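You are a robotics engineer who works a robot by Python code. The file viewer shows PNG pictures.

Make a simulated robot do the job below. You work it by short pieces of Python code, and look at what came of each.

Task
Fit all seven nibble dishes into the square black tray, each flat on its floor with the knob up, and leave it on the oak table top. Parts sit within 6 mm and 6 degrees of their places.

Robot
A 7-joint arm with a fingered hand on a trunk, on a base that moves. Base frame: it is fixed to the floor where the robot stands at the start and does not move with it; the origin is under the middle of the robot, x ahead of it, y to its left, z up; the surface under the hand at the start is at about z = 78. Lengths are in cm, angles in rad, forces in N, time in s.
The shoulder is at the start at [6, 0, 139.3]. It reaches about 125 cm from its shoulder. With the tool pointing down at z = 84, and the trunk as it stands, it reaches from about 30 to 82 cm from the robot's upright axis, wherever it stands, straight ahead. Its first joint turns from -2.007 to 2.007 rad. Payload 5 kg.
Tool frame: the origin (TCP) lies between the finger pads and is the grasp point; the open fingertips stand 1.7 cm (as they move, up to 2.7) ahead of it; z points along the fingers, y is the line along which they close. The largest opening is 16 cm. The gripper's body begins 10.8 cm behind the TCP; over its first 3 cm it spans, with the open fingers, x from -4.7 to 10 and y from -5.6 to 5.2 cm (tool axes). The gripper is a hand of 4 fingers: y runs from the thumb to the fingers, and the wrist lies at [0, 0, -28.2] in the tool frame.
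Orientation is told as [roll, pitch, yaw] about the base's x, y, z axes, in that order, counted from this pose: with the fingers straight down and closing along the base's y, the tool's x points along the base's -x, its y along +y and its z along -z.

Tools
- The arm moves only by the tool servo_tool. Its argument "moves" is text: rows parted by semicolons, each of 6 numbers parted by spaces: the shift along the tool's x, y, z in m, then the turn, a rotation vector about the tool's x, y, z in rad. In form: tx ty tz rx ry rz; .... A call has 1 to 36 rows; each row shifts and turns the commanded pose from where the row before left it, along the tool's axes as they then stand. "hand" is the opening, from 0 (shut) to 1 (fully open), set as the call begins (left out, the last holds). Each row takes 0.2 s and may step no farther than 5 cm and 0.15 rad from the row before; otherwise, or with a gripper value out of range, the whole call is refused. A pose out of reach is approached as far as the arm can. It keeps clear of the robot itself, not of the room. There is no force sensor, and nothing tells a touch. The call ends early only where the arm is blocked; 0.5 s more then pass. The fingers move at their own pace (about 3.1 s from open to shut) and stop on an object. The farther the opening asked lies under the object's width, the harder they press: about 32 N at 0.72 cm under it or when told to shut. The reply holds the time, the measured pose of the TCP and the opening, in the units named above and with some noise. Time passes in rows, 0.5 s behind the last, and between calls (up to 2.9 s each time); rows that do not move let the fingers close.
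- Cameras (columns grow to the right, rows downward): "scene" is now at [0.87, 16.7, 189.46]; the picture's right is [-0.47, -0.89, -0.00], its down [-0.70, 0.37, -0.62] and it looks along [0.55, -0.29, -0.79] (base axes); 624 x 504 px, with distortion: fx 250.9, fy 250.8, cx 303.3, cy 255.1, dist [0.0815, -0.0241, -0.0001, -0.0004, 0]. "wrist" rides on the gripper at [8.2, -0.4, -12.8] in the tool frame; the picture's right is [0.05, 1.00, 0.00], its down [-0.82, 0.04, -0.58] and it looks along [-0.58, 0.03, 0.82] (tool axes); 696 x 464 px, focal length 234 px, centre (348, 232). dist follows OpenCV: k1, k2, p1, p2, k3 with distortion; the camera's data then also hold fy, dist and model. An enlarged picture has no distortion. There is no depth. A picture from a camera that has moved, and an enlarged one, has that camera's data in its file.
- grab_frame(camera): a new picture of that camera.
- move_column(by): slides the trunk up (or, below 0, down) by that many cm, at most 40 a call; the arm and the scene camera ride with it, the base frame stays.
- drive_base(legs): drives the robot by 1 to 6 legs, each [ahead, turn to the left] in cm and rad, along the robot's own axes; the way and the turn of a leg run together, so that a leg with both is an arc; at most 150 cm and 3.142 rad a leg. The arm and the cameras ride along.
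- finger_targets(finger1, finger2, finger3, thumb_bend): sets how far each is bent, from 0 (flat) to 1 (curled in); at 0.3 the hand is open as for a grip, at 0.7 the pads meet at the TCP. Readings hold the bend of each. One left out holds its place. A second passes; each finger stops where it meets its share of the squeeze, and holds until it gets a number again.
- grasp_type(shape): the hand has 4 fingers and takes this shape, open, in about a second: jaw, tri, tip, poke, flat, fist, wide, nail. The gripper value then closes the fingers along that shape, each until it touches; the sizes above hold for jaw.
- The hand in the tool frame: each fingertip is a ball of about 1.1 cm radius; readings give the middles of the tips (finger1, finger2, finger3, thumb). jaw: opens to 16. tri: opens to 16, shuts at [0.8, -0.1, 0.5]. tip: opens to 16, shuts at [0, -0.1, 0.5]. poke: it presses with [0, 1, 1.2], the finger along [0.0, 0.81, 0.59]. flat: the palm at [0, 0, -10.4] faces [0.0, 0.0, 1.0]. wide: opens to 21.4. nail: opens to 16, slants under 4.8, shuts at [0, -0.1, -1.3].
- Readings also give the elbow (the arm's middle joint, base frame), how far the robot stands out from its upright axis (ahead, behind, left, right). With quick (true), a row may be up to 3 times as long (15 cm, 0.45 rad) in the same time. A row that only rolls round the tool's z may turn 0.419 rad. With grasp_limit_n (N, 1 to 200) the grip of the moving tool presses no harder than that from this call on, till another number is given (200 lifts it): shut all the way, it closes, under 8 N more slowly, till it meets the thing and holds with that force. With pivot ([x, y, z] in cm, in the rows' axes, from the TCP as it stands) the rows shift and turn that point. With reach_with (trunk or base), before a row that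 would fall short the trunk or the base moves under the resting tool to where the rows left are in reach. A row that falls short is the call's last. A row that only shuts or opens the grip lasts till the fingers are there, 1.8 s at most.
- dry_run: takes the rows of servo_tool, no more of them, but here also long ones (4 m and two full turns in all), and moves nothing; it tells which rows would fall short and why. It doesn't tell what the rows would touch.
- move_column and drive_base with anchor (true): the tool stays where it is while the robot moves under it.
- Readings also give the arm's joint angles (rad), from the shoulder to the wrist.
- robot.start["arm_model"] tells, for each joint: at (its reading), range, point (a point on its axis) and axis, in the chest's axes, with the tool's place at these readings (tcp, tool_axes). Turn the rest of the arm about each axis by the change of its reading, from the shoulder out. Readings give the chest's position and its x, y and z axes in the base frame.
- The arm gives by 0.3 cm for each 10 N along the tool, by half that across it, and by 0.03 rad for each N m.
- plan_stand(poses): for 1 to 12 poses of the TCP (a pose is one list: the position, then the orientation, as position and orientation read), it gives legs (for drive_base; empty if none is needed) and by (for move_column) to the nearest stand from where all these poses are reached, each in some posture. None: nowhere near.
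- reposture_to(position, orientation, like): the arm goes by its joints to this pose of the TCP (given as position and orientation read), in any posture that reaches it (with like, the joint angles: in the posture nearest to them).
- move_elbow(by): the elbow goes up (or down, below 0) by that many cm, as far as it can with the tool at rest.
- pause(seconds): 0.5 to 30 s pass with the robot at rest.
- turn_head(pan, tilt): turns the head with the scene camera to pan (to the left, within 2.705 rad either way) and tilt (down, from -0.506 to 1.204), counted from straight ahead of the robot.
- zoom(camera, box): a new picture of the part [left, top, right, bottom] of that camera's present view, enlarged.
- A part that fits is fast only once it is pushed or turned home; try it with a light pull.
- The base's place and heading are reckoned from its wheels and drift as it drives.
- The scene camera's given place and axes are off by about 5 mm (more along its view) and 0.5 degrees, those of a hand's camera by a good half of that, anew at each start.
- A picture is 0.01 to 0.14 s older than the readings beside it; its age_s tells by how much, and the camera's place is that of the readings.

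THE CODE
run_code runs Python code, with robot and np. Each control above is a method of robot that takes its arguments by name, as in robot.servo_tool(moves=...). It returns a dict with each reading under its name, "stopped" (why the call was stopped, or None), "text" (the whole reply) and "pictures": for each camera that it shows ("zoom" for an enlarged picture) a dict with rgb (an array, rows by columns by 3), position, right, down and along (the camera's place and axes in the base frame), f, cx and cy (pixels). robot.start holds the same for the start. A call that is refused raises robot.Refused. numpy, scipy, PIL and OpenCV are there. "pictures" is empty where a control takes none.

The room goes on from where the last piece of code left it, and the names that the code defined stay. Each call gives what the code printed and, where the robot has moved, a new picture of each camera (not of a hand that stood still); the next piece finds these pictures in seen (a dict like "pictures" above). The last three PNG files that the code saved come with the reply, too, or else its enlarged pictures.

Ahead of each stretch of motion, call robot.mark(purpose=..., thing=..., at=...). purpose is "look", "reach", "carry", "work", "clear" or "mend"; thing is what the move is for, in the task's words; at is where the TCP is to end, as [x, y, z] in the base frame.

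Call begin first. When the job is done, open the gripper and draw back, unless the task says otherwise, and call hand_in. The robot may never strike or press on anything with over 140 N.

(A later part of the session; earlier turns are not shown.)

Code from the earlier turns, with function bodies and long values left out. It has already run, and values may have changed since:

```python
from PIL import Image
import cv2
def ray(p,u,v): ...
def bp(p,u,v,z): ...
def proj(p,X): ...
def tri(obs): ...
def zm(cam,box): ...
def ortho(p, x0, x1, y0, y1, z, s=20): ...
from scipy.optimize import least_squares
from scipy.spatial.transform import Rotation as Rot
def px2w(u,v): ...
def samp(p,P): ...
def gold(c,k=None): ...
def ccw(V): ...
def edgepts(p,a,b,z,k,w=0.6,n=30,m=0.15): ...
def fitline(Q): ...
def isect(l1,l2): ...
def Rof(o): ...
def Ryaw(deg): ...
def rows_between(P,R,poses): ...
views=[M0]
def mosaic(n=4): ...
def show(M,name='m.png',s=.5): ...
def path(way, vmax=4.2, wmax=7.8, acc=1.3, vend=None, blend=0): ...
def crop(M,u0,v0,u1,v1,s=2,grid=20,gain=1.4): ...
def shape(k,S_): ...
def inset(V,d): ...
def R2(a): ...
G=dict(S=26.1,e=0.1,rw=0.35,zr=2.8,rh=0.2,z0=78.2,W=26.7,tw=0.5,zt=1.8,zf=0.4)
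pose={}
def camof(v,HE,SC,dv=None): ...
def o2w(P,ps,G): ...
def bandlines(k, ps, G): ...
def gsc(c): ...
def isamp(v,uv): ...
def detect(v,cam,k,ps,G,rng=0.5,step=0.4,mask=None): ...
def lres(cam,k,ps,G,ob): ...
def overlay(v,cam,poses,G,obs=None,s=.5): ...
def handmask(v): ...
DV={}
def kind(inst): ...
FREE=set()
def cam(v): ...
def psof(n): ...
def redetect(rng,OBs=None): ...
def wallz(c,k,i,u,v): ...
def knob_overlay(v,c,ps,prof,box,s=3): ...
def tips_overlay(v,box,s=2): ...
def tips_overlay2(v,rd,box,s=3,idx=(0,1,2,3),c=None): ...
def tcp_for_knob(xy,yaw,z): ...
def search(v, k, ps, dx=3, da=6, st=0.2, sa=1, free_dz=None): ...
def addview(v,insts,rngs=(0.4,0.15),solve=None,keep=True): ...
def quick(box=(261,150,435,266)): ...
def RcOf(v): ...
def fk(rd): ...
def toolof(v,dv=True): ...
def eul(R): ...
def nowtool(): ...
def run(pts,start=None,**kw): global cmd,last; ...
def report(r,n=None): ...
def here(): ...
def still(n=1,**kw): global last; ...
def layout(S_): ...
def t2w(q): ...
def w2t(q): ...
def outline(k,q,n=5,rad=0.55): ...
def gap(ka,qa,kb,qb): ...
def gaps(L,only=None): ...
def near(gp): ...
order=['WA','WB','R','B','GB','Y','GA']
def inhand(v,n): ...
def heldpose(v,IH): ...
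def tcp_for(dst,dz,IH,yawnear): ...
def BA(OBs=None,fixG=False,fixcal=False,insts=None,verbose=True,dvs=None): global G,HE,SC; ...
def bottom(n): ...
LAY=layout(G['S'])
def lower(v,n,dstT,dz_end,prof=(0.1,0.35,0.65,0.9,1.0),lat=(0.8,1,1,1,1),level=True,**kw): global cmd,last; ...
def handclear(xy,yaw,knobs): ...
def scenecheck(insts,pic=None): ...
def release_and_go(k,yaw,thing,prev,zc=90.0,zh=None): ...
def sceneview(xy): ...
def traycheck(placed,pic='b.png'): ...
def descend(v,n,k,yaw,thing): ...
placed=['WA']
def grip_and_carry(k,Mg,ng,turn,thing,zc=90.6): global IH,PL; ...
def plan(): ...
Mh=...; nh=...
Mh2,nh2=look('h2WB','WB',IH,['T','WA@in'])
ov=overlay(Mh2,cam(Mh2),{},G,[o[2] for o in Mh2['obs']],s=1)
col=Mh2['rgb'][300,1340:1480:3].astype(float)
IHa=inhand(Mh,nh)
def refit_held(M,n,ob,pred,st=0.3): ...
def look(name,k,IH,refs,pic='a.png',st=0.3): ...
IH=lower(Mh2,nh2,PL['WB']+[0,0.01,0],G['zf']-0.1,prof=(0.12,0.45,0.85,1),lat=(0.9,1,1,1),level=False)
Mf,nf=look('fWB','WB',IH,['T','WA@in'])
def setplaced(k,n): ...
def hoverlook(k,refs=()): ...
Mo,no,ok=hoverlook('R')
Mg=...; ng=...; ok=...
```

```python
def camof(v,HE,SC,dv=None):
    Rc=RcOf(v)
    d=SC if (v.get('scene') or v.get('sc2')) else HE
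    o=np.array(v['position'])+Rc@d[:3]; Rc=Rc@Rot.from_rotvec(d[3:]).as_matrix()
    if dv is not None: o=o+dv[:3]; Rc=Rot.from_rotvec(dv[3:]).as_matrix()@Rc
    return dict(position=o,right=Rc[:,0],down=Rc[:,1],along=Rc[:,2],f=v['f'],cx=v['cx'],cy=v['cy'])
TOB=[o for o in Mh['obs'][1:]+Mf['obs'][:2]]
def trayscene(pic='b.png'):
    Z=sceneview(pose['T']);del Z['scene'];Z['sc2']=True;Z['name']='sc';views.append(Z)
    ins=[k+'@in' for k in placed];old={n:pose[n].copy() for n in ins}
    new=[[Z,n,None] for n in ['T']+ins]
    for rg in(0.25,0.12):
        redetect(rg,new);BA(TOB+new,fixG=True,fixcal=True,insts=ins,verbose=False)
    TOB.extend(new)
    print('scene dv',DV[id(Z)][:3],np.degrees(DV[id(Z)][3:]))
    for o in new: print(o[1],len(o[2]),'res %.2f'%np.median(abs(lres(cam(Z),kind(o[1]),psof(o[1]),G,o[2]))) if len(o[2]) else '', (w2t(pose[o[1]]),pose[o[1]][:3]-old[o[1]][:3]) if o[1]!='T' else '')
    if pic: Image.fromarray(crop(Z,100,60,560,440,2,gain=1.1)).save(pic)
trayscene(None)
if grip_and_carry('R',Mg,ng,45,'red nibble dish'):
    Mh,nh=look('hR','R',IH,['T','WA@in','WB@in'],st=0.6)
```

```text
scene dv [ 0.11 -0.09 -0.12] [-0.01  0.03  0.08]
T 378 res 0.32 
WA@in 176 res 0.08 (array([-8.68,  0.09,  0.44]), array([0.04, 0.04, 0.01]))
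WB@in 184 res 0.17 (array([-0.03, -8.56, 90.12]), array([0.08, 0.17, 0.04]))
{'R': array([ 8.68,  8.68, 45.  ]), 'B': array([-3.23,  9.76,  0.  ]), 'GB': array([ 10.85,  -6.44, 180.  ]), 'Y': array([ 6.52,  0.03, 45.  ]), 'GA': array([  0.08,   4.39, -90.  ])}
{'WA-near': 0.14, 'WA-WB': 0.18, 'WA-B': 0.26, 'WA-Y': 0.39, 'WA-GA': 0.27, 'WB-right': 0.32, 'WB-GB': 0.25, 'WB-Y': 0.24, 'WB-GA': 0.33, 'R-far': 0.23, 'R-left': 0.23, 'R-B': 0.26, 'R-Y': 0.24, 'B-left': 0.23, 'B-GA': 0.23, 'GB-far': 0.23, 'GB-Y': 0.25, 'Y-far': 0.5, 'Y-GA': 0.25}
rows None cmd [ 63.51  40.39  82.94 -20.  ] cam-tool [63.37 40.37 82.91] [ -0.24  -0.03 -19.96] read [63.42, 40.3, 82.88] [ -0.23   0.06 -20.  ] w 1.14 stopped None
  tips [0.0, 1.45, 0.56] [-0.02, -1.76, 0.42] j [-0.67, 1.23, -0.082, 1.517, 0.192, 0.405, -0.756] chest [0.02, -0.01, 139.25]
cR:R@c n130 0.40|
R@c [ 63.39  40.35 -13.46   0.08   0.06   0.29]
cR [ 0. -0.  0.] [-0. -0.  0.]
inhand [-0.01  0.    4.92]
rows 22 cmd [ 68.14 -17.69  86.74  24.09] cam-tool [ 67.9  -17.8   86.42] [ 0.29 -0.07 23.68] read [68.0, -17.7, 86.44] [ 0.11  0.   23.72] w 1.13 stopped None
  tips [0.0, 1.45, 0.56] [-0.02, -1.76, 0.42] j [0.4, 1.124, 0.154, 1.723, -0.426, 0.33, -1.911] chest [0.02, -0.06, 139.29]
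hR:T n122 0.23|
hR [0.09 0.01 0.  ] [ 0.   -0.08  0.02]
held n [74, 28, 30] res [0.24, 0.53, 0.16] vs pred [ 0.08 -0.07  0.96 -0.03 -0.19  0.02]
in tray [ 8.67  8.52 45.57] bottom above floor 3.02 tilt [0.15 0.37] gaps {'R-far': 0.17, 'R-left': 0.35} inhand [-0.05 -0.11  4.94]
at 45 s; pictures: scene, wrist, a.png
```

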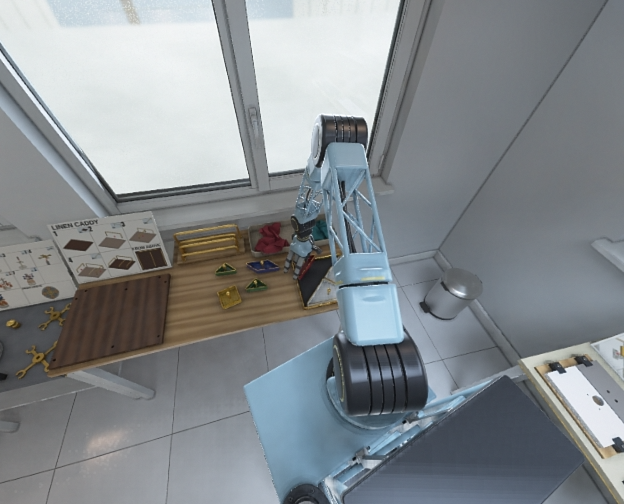

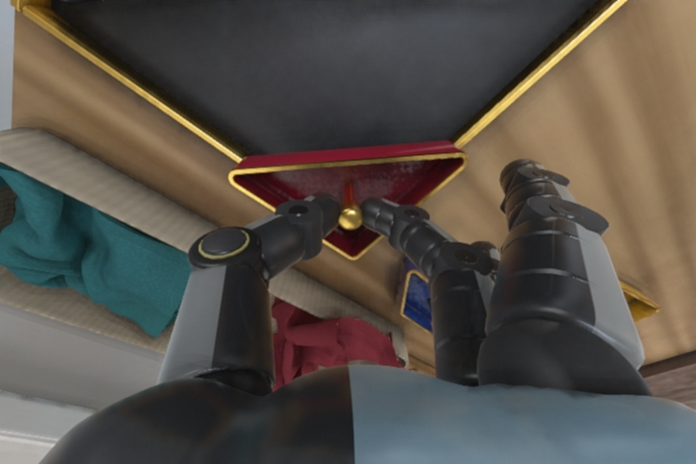

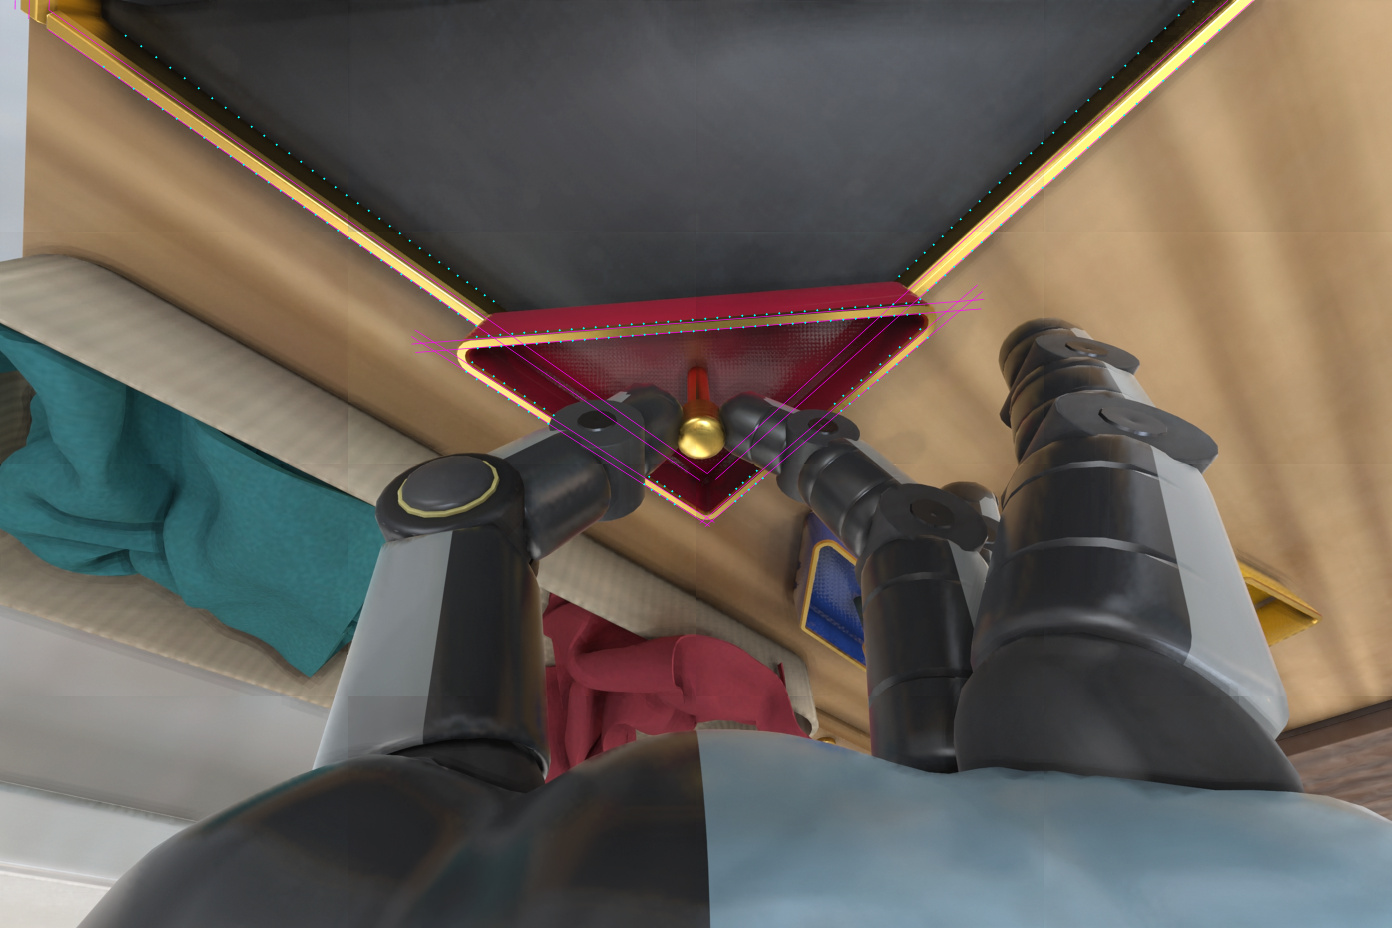

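```python
robot.mark(purpose='carry',thing='red nibble dish',at=tcp_for(t2w(PL['R']),G['zf'],IH,24)[:3].tolist())
IH=lower(Mh,nh,np.r_[8.70,8.69,45.1],G['zf']-0.08,prof=(0.1,0.35,0.62,0.88,1),lat=(0.7,1,1,1,1),level=False)
Mf,nf=look('fR','R',IH,['T','WA@in','WB@in'])
```

```text
shift [ 0.07  0.16 -3.1 ] turn [ 0.   -0.   -0.47]
rows 5 cmd [ 68.08 -17.63  83.34  23.22] cam-tool [ 68.04 -17.59  83.5 ] [ 0.22 -0.05 23.7 ] read [68.2, -17.65, 83.48] [ 0.11 -0.11 23.72] w 1.15 stopped None
  tips [0.0, 1.45, 0.56] [-0.02, -1.76, 0.42] j [0.389, 1.178, 0.141, 1.688, -0.435, 0.307, -1.902] chest [0.02, -0.06, 139.3]
fR:T n124 0.47|
fR [ 0.06  0.   -0.12] [-0.04 -0.03  0.09]
held n [74, 26, 30] res [0.18, 0.52, 0.27] vs pred [-0.04  0.08 -0.41  0.03  0.02 -0.04]
in tray [ 8.65  8.79 45.25] bottom above floor -0.01 tilt [0.06 0.37] gaps {'R-far': 0.22, 'R-left': 0.1} inhand [-0.04 -0.02  4.91]
at 47 s; pictures: scene, wrist, a.png
```

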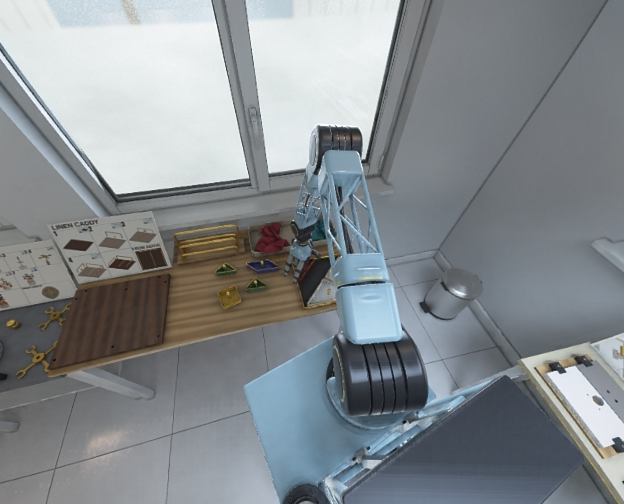

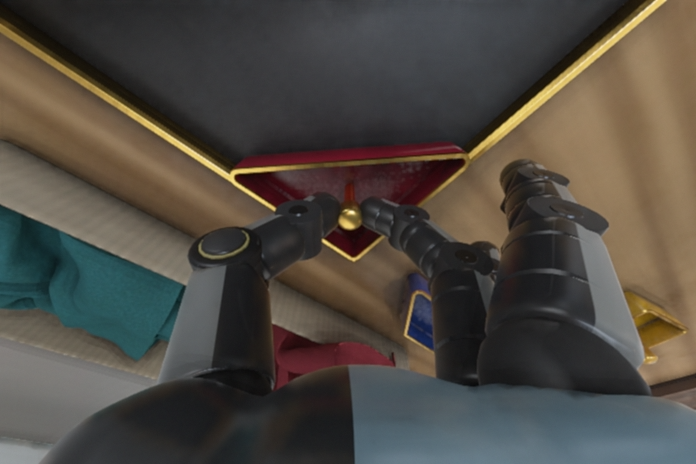

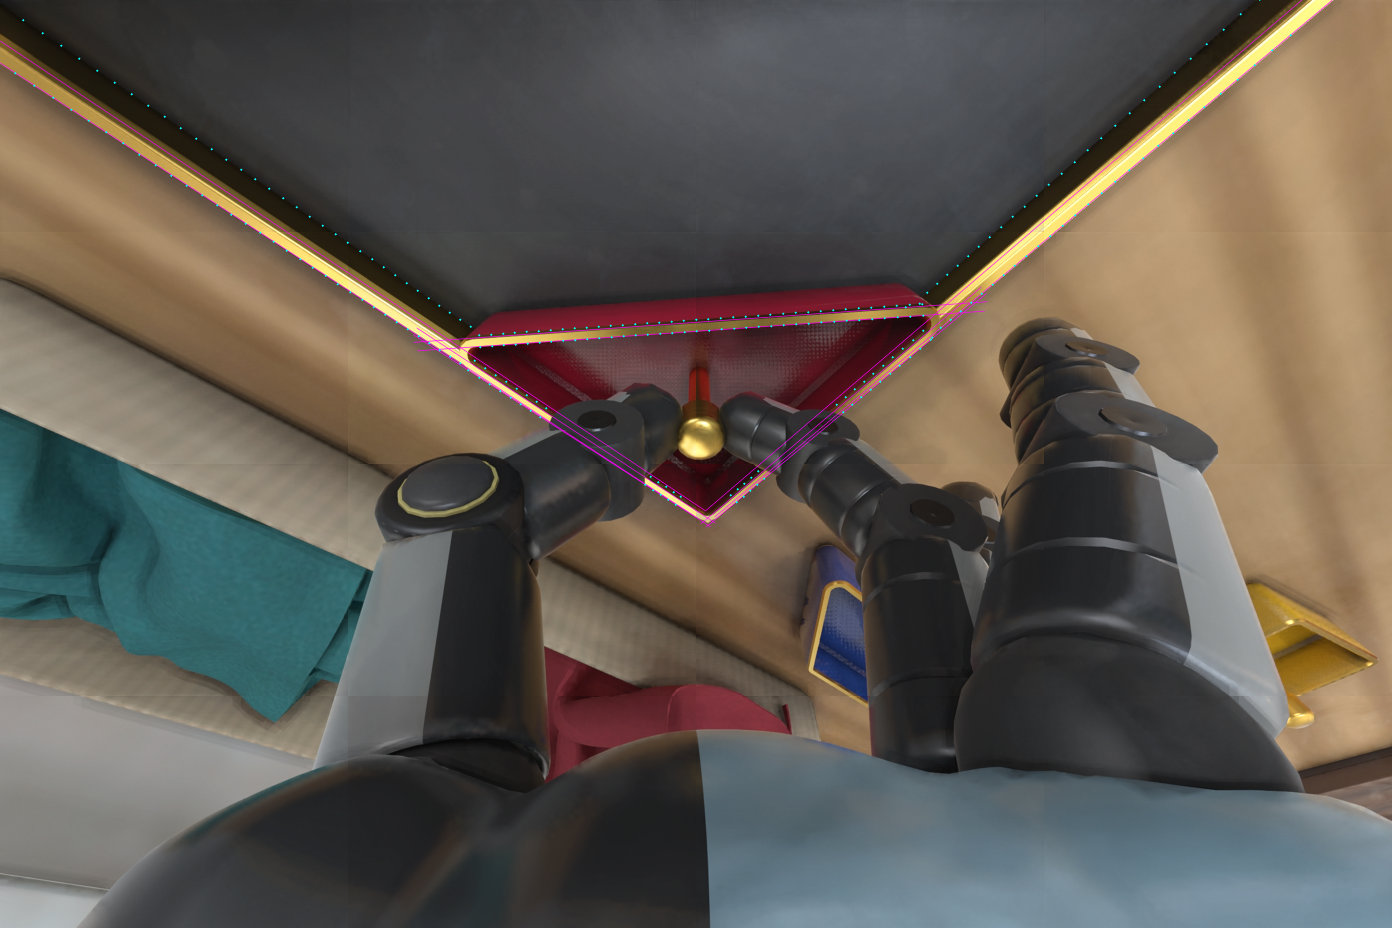

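```python
import itertools
setplaced('R',nf)
res=[]
for swap in(0,1):
    Lx=dict(LAY)
    if swap: Lx['GA'],Lx['GB']=LAY['GB'],LAY['GA']
    for perm in itertools.permutations(['B','GA','GB','Y']):
        opts=[]
        for i,k in enumerate(perm):
            src=pose[k];dst=t2w(Lx[k]);sym={'Y':90,'B':180}.get(k,360);d0=(dst[2]-src[2]+sym/2)%sym-sym/2;o=[]
            for d in ([d0] if abs(d0)<100 and k not in('B','Y') else [d0,d0-np.sign(d0)*sym]):
                for y in range(-200,81,5):
                    c=min(handclear(src[:2],y,[pose[j][:2] for j in perm[i+1:]]),handclear(dst[:2],y+d,[t2w(Lx[j])[:2] for j in list(placed)+list(perm[:i])]))
                    xp=max(w2t(np.r_[src[:2]+R2(y)@[s,13.5],0])[0] for s in(-4,4))
                    if c>1.7 and xp<(21.5 if k in('B','GA') else 26) and -240<y+d<50: o.append((y,d,c))
            opts.append(o)
        if not all(opts): continue
        st={24:(0,[])}
        for o in opts:
            ns={}
            for y,d,c in o:
                b=min(((v[0]+max(abs(y-e),40)+abs(d)+25*max(0,2.5-c),v[1]) for e,v in st.items()),key=lambda t:t[0])
                ns[y+d]=(b[0],b[1]+[(y,round(d),round(float(c),1))])
            st=ns
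        b=min(st.values(),key=lambda t:t[0]);res.append((round(b[0]),swap,perm,b[1]))
for r_ in sorted(res)[:12]: print(r_)
```

```text
(540, 0, ('Y', 'GA', 'B', 'GB'), [(0, 31, 4.6), (70, -86, 4.5), (20, -87, 3.2), (-35, -175, 3.9)])
(542, 1, ('Y', 'GB', 'B', 'GA'), [(-5, 31, 3.9), (65, -85, 4.5), (15, -87, 2.4), (-55, -176, 2.6)])
(574, 1, ('GB', 'B', 'Y', 'GA'), [(55, -85, 2.7), (15, -87, 2.4), (-35, -59, 3.5), (-55, -176, 2.6)])
(580, 0, ('GA', 'B', 'Y', 'GB'), [(65, -86, 4.4), (20, -87, 3.2), (-25, -59, 3.9), (-35, -175, 3.9)])
(605, 1, ('B', 'GA', 'GB', 'Y'), [(15, -87, 2.4), (-140, 184, 2.7), (55, -85, 2.5), (-45, -59, 2.7)])
(605, 1, ('B', 'GB', 'GA', 'Y'), [(15, -87, 2.4), (-35, -85, 2.1), (-155, 184, 2.1), (-15, -59, 2.4)])
(620, 0, ('GA', 'Y', 'B', 'GB'), [(55, -86, 2.8), (-15, -59, 2.4), (15, -87, 2.4), (-35, -175, 3.9)])
(620, 1, ('GB', 'Y', 'B', 'GA'), [(55, -85, 2.7), (-15, -59, 2.4), (15, -87, 2.4), (-55, -176, 2.6)])
(623, 1, ('B', 'GB', 'Y', 'GA'), [(15, -87, 2.4), (-35, -85, 2.1), (-45, -59, 2.7), (-55, -176, 2.6)])
(624, 0, ('B', 'GA', 'GB', 'Y'), [(15, -87, 2.4), (-35, -86, 2.2), (-190, 185, 2.1), (-45, -59, 2.7)])
(629, 0, ('Y', 'B', 'GA', 'GB'), [(-5, 31, 3.9), (15, -87, 2.4), (55, -86, 2.6), (-35, -175, 3.9)])
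(629, 1, ('Y', 'B', 'GB', 'GA'), [(-5, 31, 3.9), (15, -87, 2.4), (55, -85, 2.5), (-55, -176, 2.6)])
at 47 s; pictures: none, as the robot has not moved
```

```python
order=['WA','WB','R','Y','GA','B','GB']
scenecheck(['Y'])
r=release_and_go('Y',0,'yellow square nibble dish','red nibble dish')
Mo,no,ok=hoverlook('Y',['GB']);print(ok)
trayscene()
ov=overlay(Mo,cam(Mo),{'Y':pose[no]},G,[detect(Mo,cam(Mo),'Y',pose[no],G,0.15)],s=1)
Image.fromarray(cv2.resize(ov[480:1080,1050:1750],None,fx=2,fy=2)).save('c.png')
```

```text
Y 152 median px res 0.16960005419750354
rows None cmd [ 68.08 -17.63  83.34  23.22] cam-tool [ 68.06 -17.59  83.48] [ 0.2  -0.02 23.69] read [68.21, -17.65, 83.46] [ 0.11 -0.11 23.72] w 3.18 stopped None
  tips [0.03, 2.51, 0.6] [-0.01, -2.82, 0.43] j [0.387, 1.178, 0.141, 1.688, -0.435, 0.307, -1.901] chest [0.02, -0.05, 139.29]
rows 15 cmd [70.18 21.53 86.54  0.  ] cam-tool [70.34 21.68 86.55] [-0.01 -0.1  -0.1 ] read [70.45, 21.69, 86.6] [ 0.11 -0.11 -0.11] w 3.62 stopped None
  tips [-0.08, 2.81, 0.6] [0.07, -2.95, 0.36] j [-0.309, 1.141, 0.017, 1.63, -0.04, 0.368, -1.213] chest [-0.01, 0.03, 139.3]
oY:Y@1 n118 0.71| oY:GB n98 0.53|
Y@1 [70.16 21.43 -0.57  0.    0.    0.  ]
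oY [ 0.01 -0.09 -0.02] [-0.03 -0.05 -0.1 ]
moved by [-0.02 -0.01  0.15]
True
scene dv [ 0.03 -0.03 -0.05] [0.02 0.01 0.  ]
T 204 res 0.59 
WA@in 0  (array([-8.69,  0.09,  0.44]), array([-0.,  0., -0.]))
WB@in 162 res 0.23 (array([-0.05, -8.56, 90.08]), array([-0.02,  0.01, -0.04]))
R@in 80 res 0.25 (array([ 8.69,  8.86, 45.08]), array([ 0.05,  0.06, -0.17]))
at 51 s; pictures: scene, wrist, b.png, c.png
```

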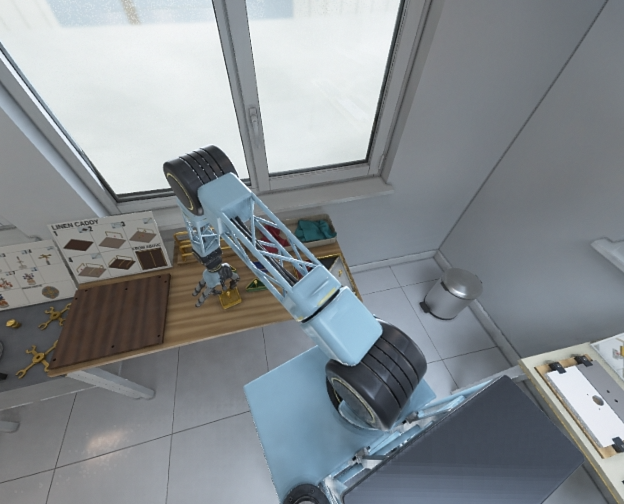

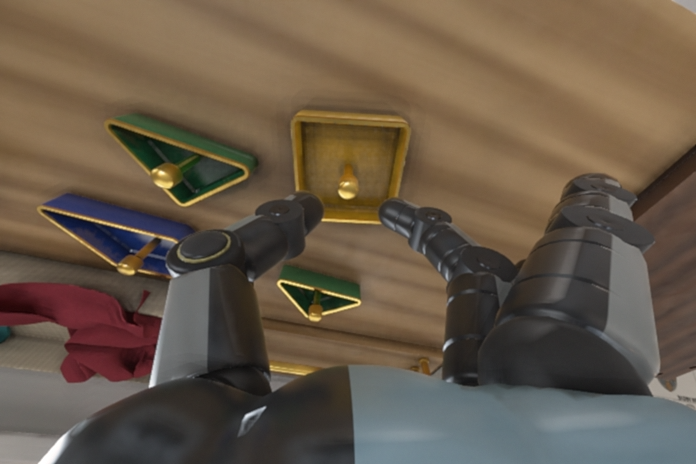

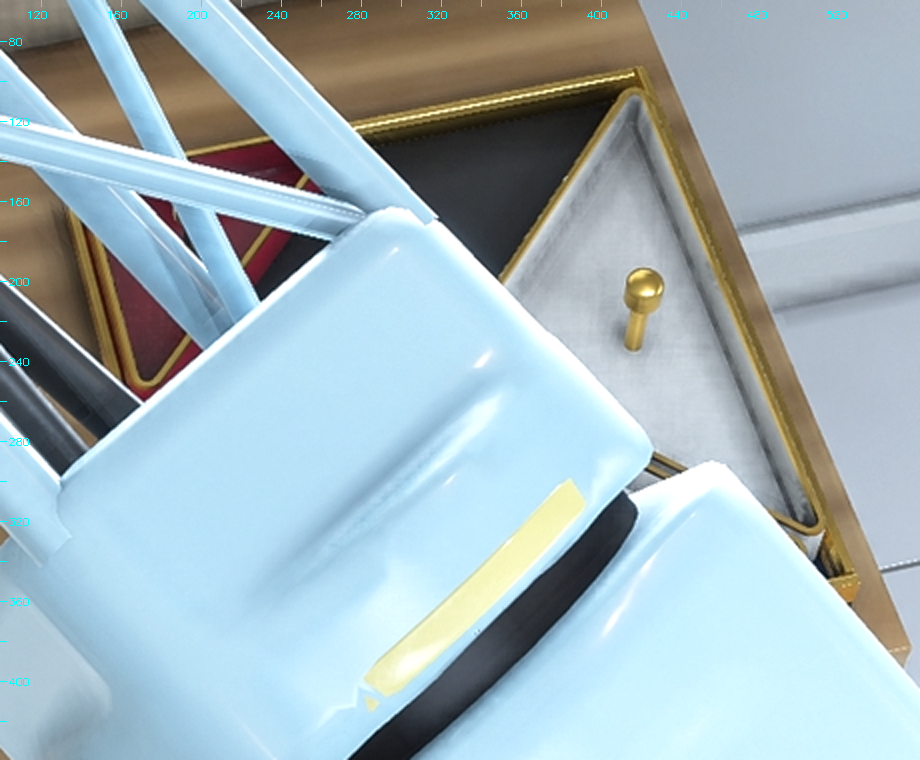

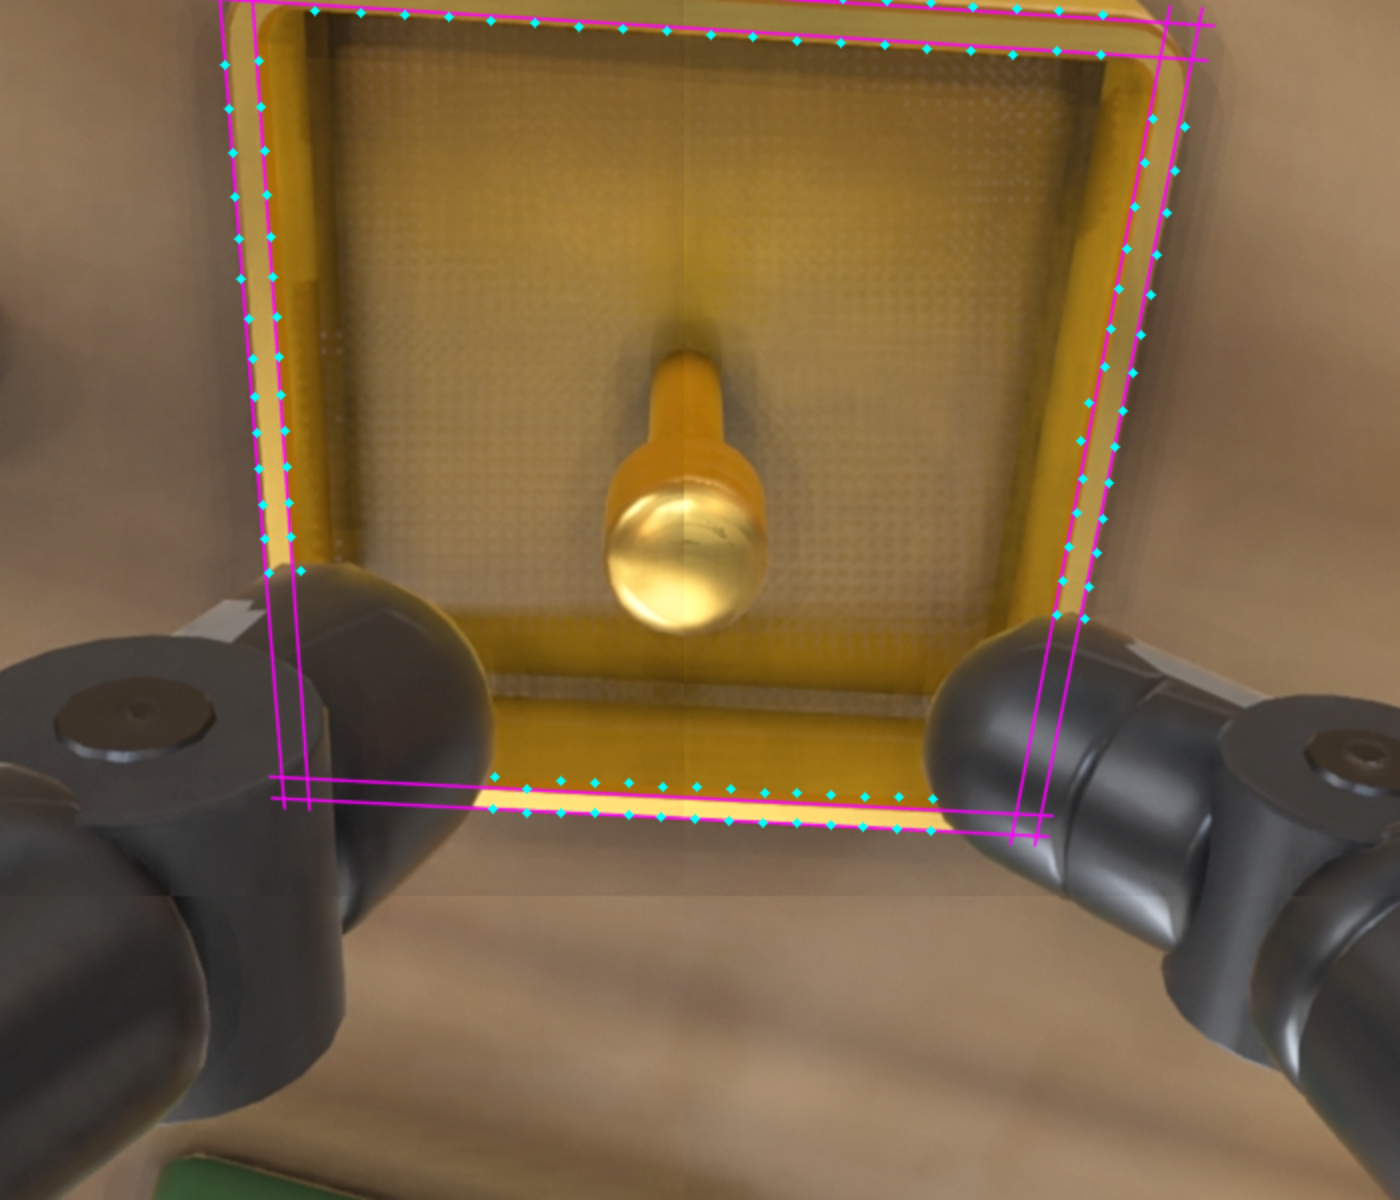

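```python
Mg,ng,ok=descend(Mo,no,'Y',0,'yellow square nibble dish');print(ok)
if ok and grip_and_carry('Y',Mg,ng,31,'yellow square nibble dish',zc=91):
    Mh,nh=look('hY','Y',IH,['T','WA@in','WB@in','R@in'],st=0.6,pic='b.png')
```

```text
rows 4 cmd [70.16 21.53 82.94  0.  ] cam-tool [70.31 21.49 82.89] [ 0.11 -0.19 -0.04] read [70.37, 21.54, 82.92] [ 0.11 -0.11 -0.11] w 3.62 stopped None
  tips [-0.08, 2.81, 0.6] [0.07, -2.95, 0.36] j [-0.309, 1.206, 0.017, 1.592, -0.047, 0.34, -1.21] chest [0.03, -0.02, 139.31]
gY:Y@pre n118 0.38|
Y@pre [70.21 21.44 -0.55  0.    0.    0.  ]
gY [ 0.    0.   -0.01] [-0.01 -0.03  0.  ]
knob in tool [ 0.11 -0.05  0.37]
True
{'Y': array([ 6.57,  0.07, 45.  ]), 'GA': array([  0.08,   4.4 , -90.  ]), 'B': array([-3.17,  9.77,  0.  ]), 'GB': array([ 10.85,  -6.45, 180.  ])}
{'WA-near': 0.13, 'WA-WB': 0.16, 'WA-Y': 0.39, 'WA-GA': 0.27, 'WA-B': 0.3, 'WB-right': 0.33, 'WB-Y': 0.31, 'WB-GA': 0.33, 'WB-GB': 0.25, 'R-far': 0.21, 'R-left': 0.04, 'R-Y': 0.32, 'R-B': 0.34, 'Y-far': 0.46, 'Y-GA': 0.26, 'Y-GB': 0.25, 'GA-B': 0.23, 'B-left': 0.23, 'GB-far': 0.23}
rows None cmd [70.16 21.53 82.94  0.  ] cam-tool [70.31 21.47 82.89] [ 0.15 -0.25 -0.05] read [70.36, 21.52, 82.92] [ 0.11 -0.23 -0.11] w 1.19 stopped None
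  tips [0.01, 1.58, 0.58] [0.05, -1.69, 0.42] j [-0.309, 1.206, 0.019, 1.593, -0.047, 0.339, -1.21] chest [0.02, -0.02, 139.31]
cY:Y@c n108 0.36|
Y@c [70.2  21.56 -0.8   0.05 -0.05  0.74]
cY [0. 0. 0.] [ 0. -0. -0.]
inhand [0.16 0.07 4.93]
rows 19 cmd [ 64.14 -25.48  86.75  31.34] cam-tool [ 64.   -25.57  86.88] [-0.06 -0.12 30.94] read [64.05, -25.48, 86.9] [ 0.   -0.06 30.94] w 1.19 stopped None
  tips [0.01, 1.58, 0.58] [0.05, -1.69, 0.42] j [0.55, 1.11, 0.169, 1.761, -0.511, 0.314, -2.094] chest [0.09, -0.06, 139.33]
hY:T n90 0.80| hY:WA@in n138 0.45| hY:WB@in n126 0.92| hY:R@in n66 0.36|
hY [ 0.03  0.07 -0.12] [ 0.09 -0.08  0.15]
held n [22, 28, 20, 38] res [1.12, 0.31, 0.44, 1.39] vs pred [ 0.01 -0.01  0.6  -0.01  0.05 -0.23]
in tray [ 6.5   0.07 45.35] bottom above floor 3.36 tilt [-0.54  0.3 ] gaps {'WA-Y': 0.37, 'WB-Y': 0.25, 'R-Y': 0.36, 'Y-far': 0.52} inhand [0.15 0.05 4.94]
at 59 s; pictures: scene, wrist, a.png, b.png
```

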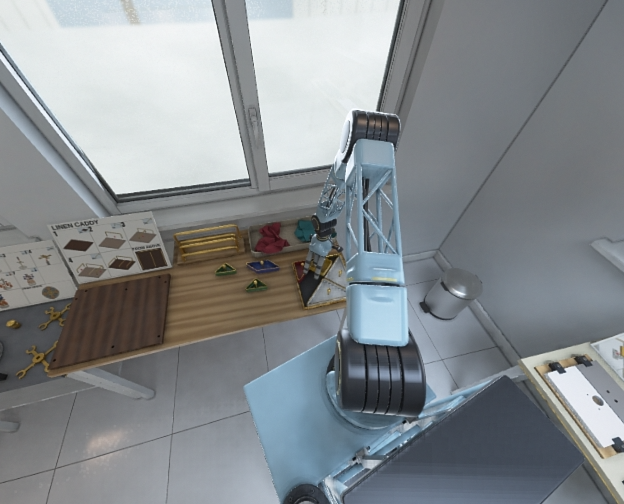

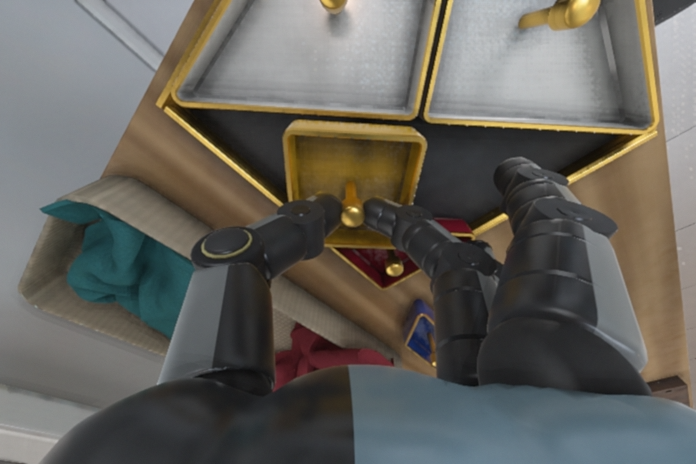

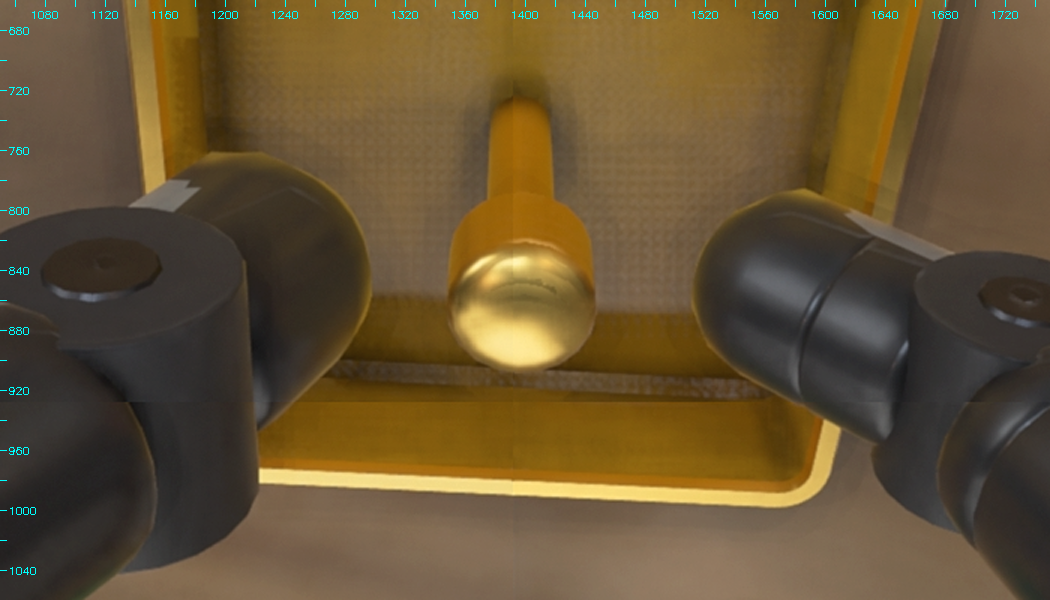

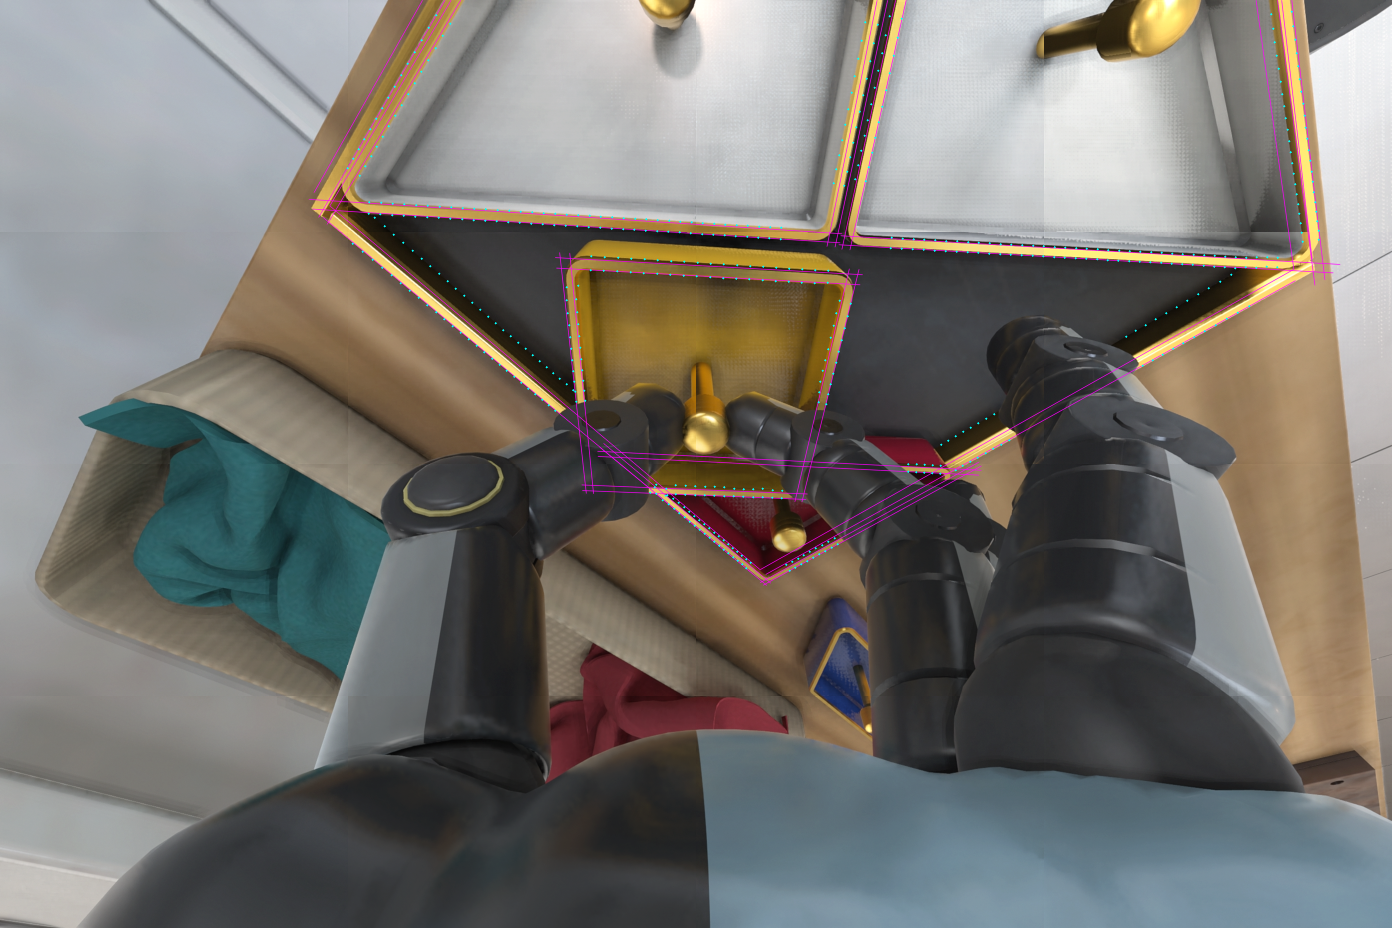

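```python
def unocclude(o):
    v,n,ob=o
    if n!='T' or not len(ob): return
    c=cam(v);keep=np.ones(len(ob),bool);polys=[outline(k,pose[k+'@in'][:3]).astype(np.float32) for k in placed]
    for j,(e,cn,u,w) in enumerate(ob):
        z0=G['z0']+(G['zt'] if cn%2 else G['zf'])
        for z in np.linspace(z0,G['z0']+G['zf']+G['zr'],4):
            X=bp(c,u,w,z)
            if any(cv2.pointPolygonTest(p,(float(X[0]),float(X[1])),True)>-0.12 for p in polys): keep[j]=False;break
    keep=np.repeat(keep[::2]&keep[1::2],2);o[2]=ob[keep]
def refine(M,n,k,add=True):
    global TOB
    ins=[j+'@in' for j in placed];old={j:pose[j].copy() for j in ins};new=M['obs'][:-1];I=inhand(M,n)
    for rg in(0.2,0.12):
        redetect(rg,new);[unocclude(o) for o in new];BA(TOB+new,fixG=True,fixcal=True,insts=ins,verbose=False)
    if add: TOB=TOB+new
    for o in new: print(o[1],len(o[2]),'res %.2f'%np.median(abs(lres(cam(M),kind(o[1]),psof(o[1]),G,o[2]))) if len(o[2]) else '', (w2t(pose[o[1]]),pose[o[1]][:3]-old[o[1]][:3]) if o[1]!='T' else '')
    pose[n]=heldpose(M,I)
    L={j:w2t(pose[j+'@in']) for j in placed};L[k]=w2t(bottom(n));print('dv',DV[id(M)][:3],'held',L[k],near(gaps(L,k)))
for o in TOB:
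    if o[0].get('sc2'): unocclude(o)
refine(Mh,nh,'Y');PL=plan()
```

```text
T 88 res 0.23 
WA@in 138 res 0.27 (array([-8.71,  0.08,  0.42]), array([-0.03, -0.01, -0.02]))
WB@in 128 res 0.44 (array([-0.01, -8.68, 90.05]), array([ 0.01, -0.13, -0.03]))
R@in 64 res 0.25 (array([ 8.69,  8.79, 45.07]), array([-0.01, -0.07, -0.01]))
dv [-0.01  0.07 -0.03] held [ 6.48 -0.01 45.18] {'WA-Y': 0.4, 'WB-Y': 0.25, 'R-Y': 0.4, 'Y-far': 0.54}
{'Y': array([ 6.55,  0.02, 45.02]), 'GA': array([  0.07,   4.37, -89.97]), 'B': array([-3.18,  9.75,  0.03]), 'GB': array([ 10.84,  -6.52, 180.01])}
{'WA-near': 0.11, 'WA-WB': 0.29, 'WA-Y': 0.42, 'WA-GA': 0.28, 'WA-B': 0.31, 'WB-right': 0.21, 'WB-Y': 0.33, 'WB-GA': 0.36, 'WB-GB': 0.26, 'R-far': 0.21, 'R-left': 0.12, 'R-Y': 0.33, 'R-B': 0.32, 'Y-far': 0.47, 'Y-GA': 0.27, 'Y-GB': 0.26, 'GA-B': 0.25, 'B-left': 0.24, 'GB-far': 0.24}
at 59 s; pictures: none, as the robot has not moved
```

```python
robot.mark(purpose='carry',thing='yellow square nibble dish',at=tcp_for(t2w(PL['Y']),G['zf'],IH,31)[:3].tolist())
IH=lower(Mh,nh,PL['Y'],G['zf']-0.08,prof=(0.08,0.3,0.6,0.87,1),lat=(0.85,1,1,1,1),level=False)
Mf,nf=look('fY','Y',IH,['T','WA@in','WB@in','R@in']);refine(Mf,nf,'Y')
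```

```text
shift [ 0.07  0.01 -3.51] turn [-0.   -0.   -0.16]
rows 5 cmd [ 64.08 -25.51  83.33  30.76] cam-tool [ 64.07 -25.46  83.48] [-0.01 -0.12 31.04] read [64.2, -25.5, 83.43] [ 0.   -0.06 30.94] w 1.19 stopped None
  tips [0.01, 1.58, 0.58] [0.05, -1.69, 0.42] j [0.538, 1.173, 0.157, 1.719, -0.522, 0.291, -2.084] chest [0.06, -0.03, 139.34]
fY:T n50 0.43| fY:WA@in n90 0.53| fY:WB@in n120 1.66| fY:R@in n98 0.80|
fY [ 0.06  0.05 -0.01] [-0.11 -0.01 -0.07]
held n [22, 28, 20, 38] res [1.27, 7.24, 0.77, 2.53] vs pred [ 0.04  0.1  -0.34 -0.08  0.08 -0.13]
in tray [ 6.61  0.21 44.88] bottom above floor -0.03 tilt [-0.6   0.27] gaps {'WA-Y': 0.44, 'WB-Y': 0.49, 'R-Y': 0.14, 'Y-far': 0.41} inhand [0.06 0.12 5.02]
T 48 res 0.38 
WA@in 90 res 0.44 (array([-8.73,  0.07,  0.41]), array([-0.02, -0.  , -0.01]))
WB@in 120 res 1.10 (array([-0.01, -8.69, 89.97]), array([-0.01, -0.01, -0.08]))
R@in 98 res 0.40 (array([ 8.69,  8.81, 45.28]), array([0.  , 0.02, 0.21]))
dv [ 0.03  0.04 -0.  ] held [ 6.6   0.2  44.87] {'WA-Y': 0.44, 'WB-Y': 0.49, 'R-Y': 0.17, 'Y-far': 0.42}
at 60 s; pictures: scene, wrist, a.png
```

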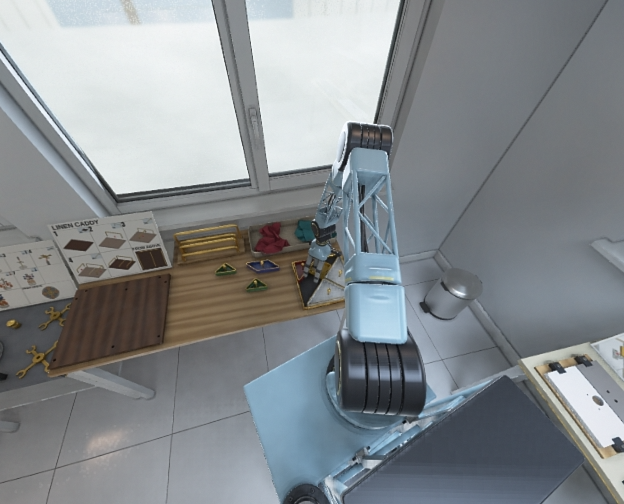

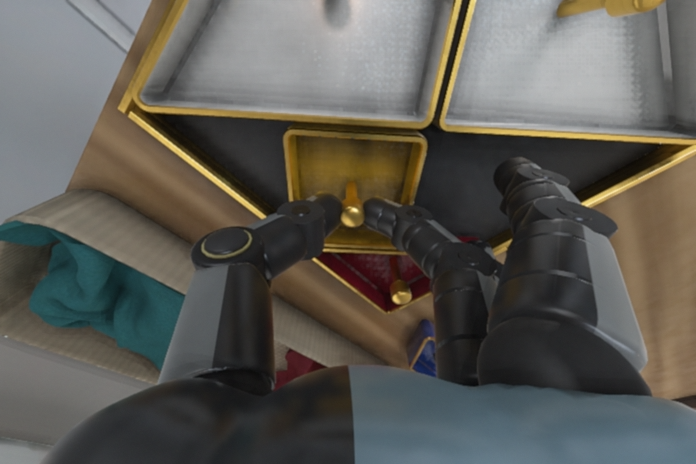

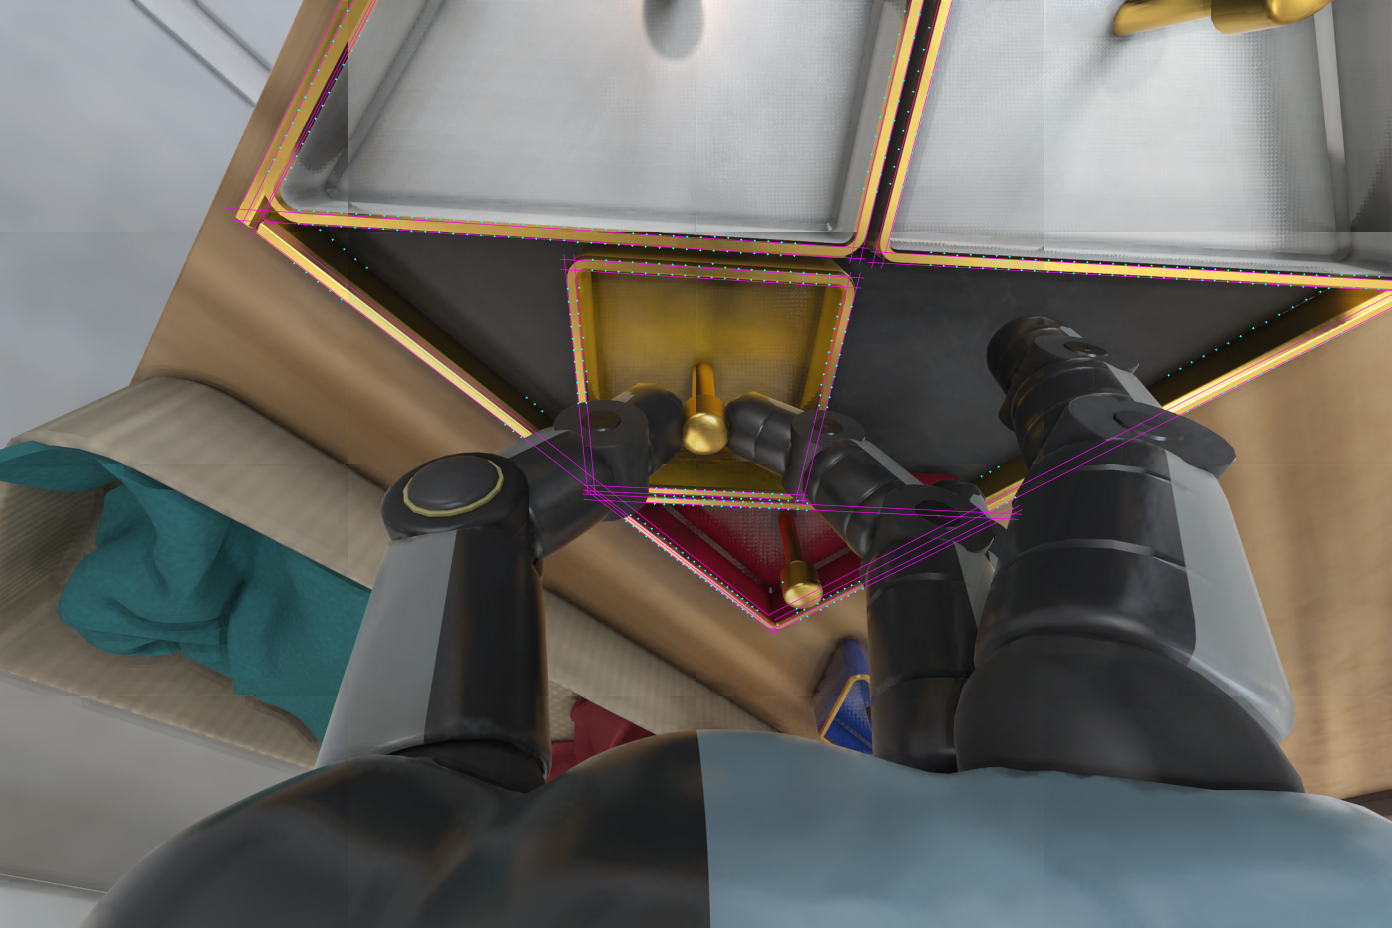

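```python
pose[nf]=heldpose(Mf,IH);print(pose[nf],w2t(bottom(nf)))
TOB=[o for o in TOB if not(o[0] is Mf and o[1]=='R@in')]
setplaced('Y',nf)
r=release_and_go('GA',70,'small green nibble dish','yellow square nibble dish',zc=90.3)
Mo,no,ok=hoverlook('GA',['B']);print(ok)
if ok: Mg,ng,ok=descend(Mo,no,'GA',70,'small green nibble dish')
print(ok)
```

```text
[ 64.   -25.46  30.81   0.62  -0.66   0.34] [ 6.58  0.08 45.22]
rows None cmd [ 64.08 -25.51  83.33  30.76] cam-tool [ 64.08 -25.46  83.29] [-0.06 -0.05 30.81] read [64.23, -25.35, 83.34] [ 0.    0.   30.94] w 3.2 stopped None
  tips [-0.04, 2.65, 0.57] [0.02, -2.84, 0.36] j [0.536, 1.175, 0.155, 1.719, -0.522, 0.288, -2.082] chest [0.09, -0.04, 139.33]
rows 14 cmd [69.89  7.76 86.54 70.  ] cam-tool [69.85  7.76 86.53] [ 0.38  0.   70.39] read [69.93, 7.88, 86.5] [ 0.23  0.   70.42] w 3.54 stopped None
  tips [0.01, 2.77, 0.61] [0.05, -3.0, 0.39] j [0.073, 1.138, 0.25, 1.726, -0.663, 0.37, -2.135] chest [0.1, -0.02, 139.36]
oGA:GA@1 n104 0.55| oGA:B n130 0.50|
GA@1 [ 69.97   7.69 -18.24   0.     0.     0.  ]
oGA [ 0.07  0.05 -0.04] [ 0.06 -0.04 -0.01]
moved by [-0.02 -0.04  0.34]
True
rows 4 cmd [69.87  7.72 82.94 70.  ] cam-tool [69.7   7.67 82.95] [-0.19  0.06 69.97] read [69.8, 7.68, 83.01] [-0.17  0.06 69.79] w 3.54 stopped None
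  tips [0.01, 2.77, 0.61] [0.05, -3.0, 0.39] j [0.047, 1.194, 0.216, 1.695, -0.677, 0.328, -2.107] chest [0.08, -0.02, 139.36]
gGA:GA@pre n98 0.46|
GA@pre [ 69.85   7.6  -18.25   0.     0.     0.  ]
gGA [ 0.    0.   -0.01] [ 0. -0. -0.]
knob in tool [ 0.01 -0.16  0.43]
True
at 66 s; pictures: scene, wrist, c.png, a.png
```

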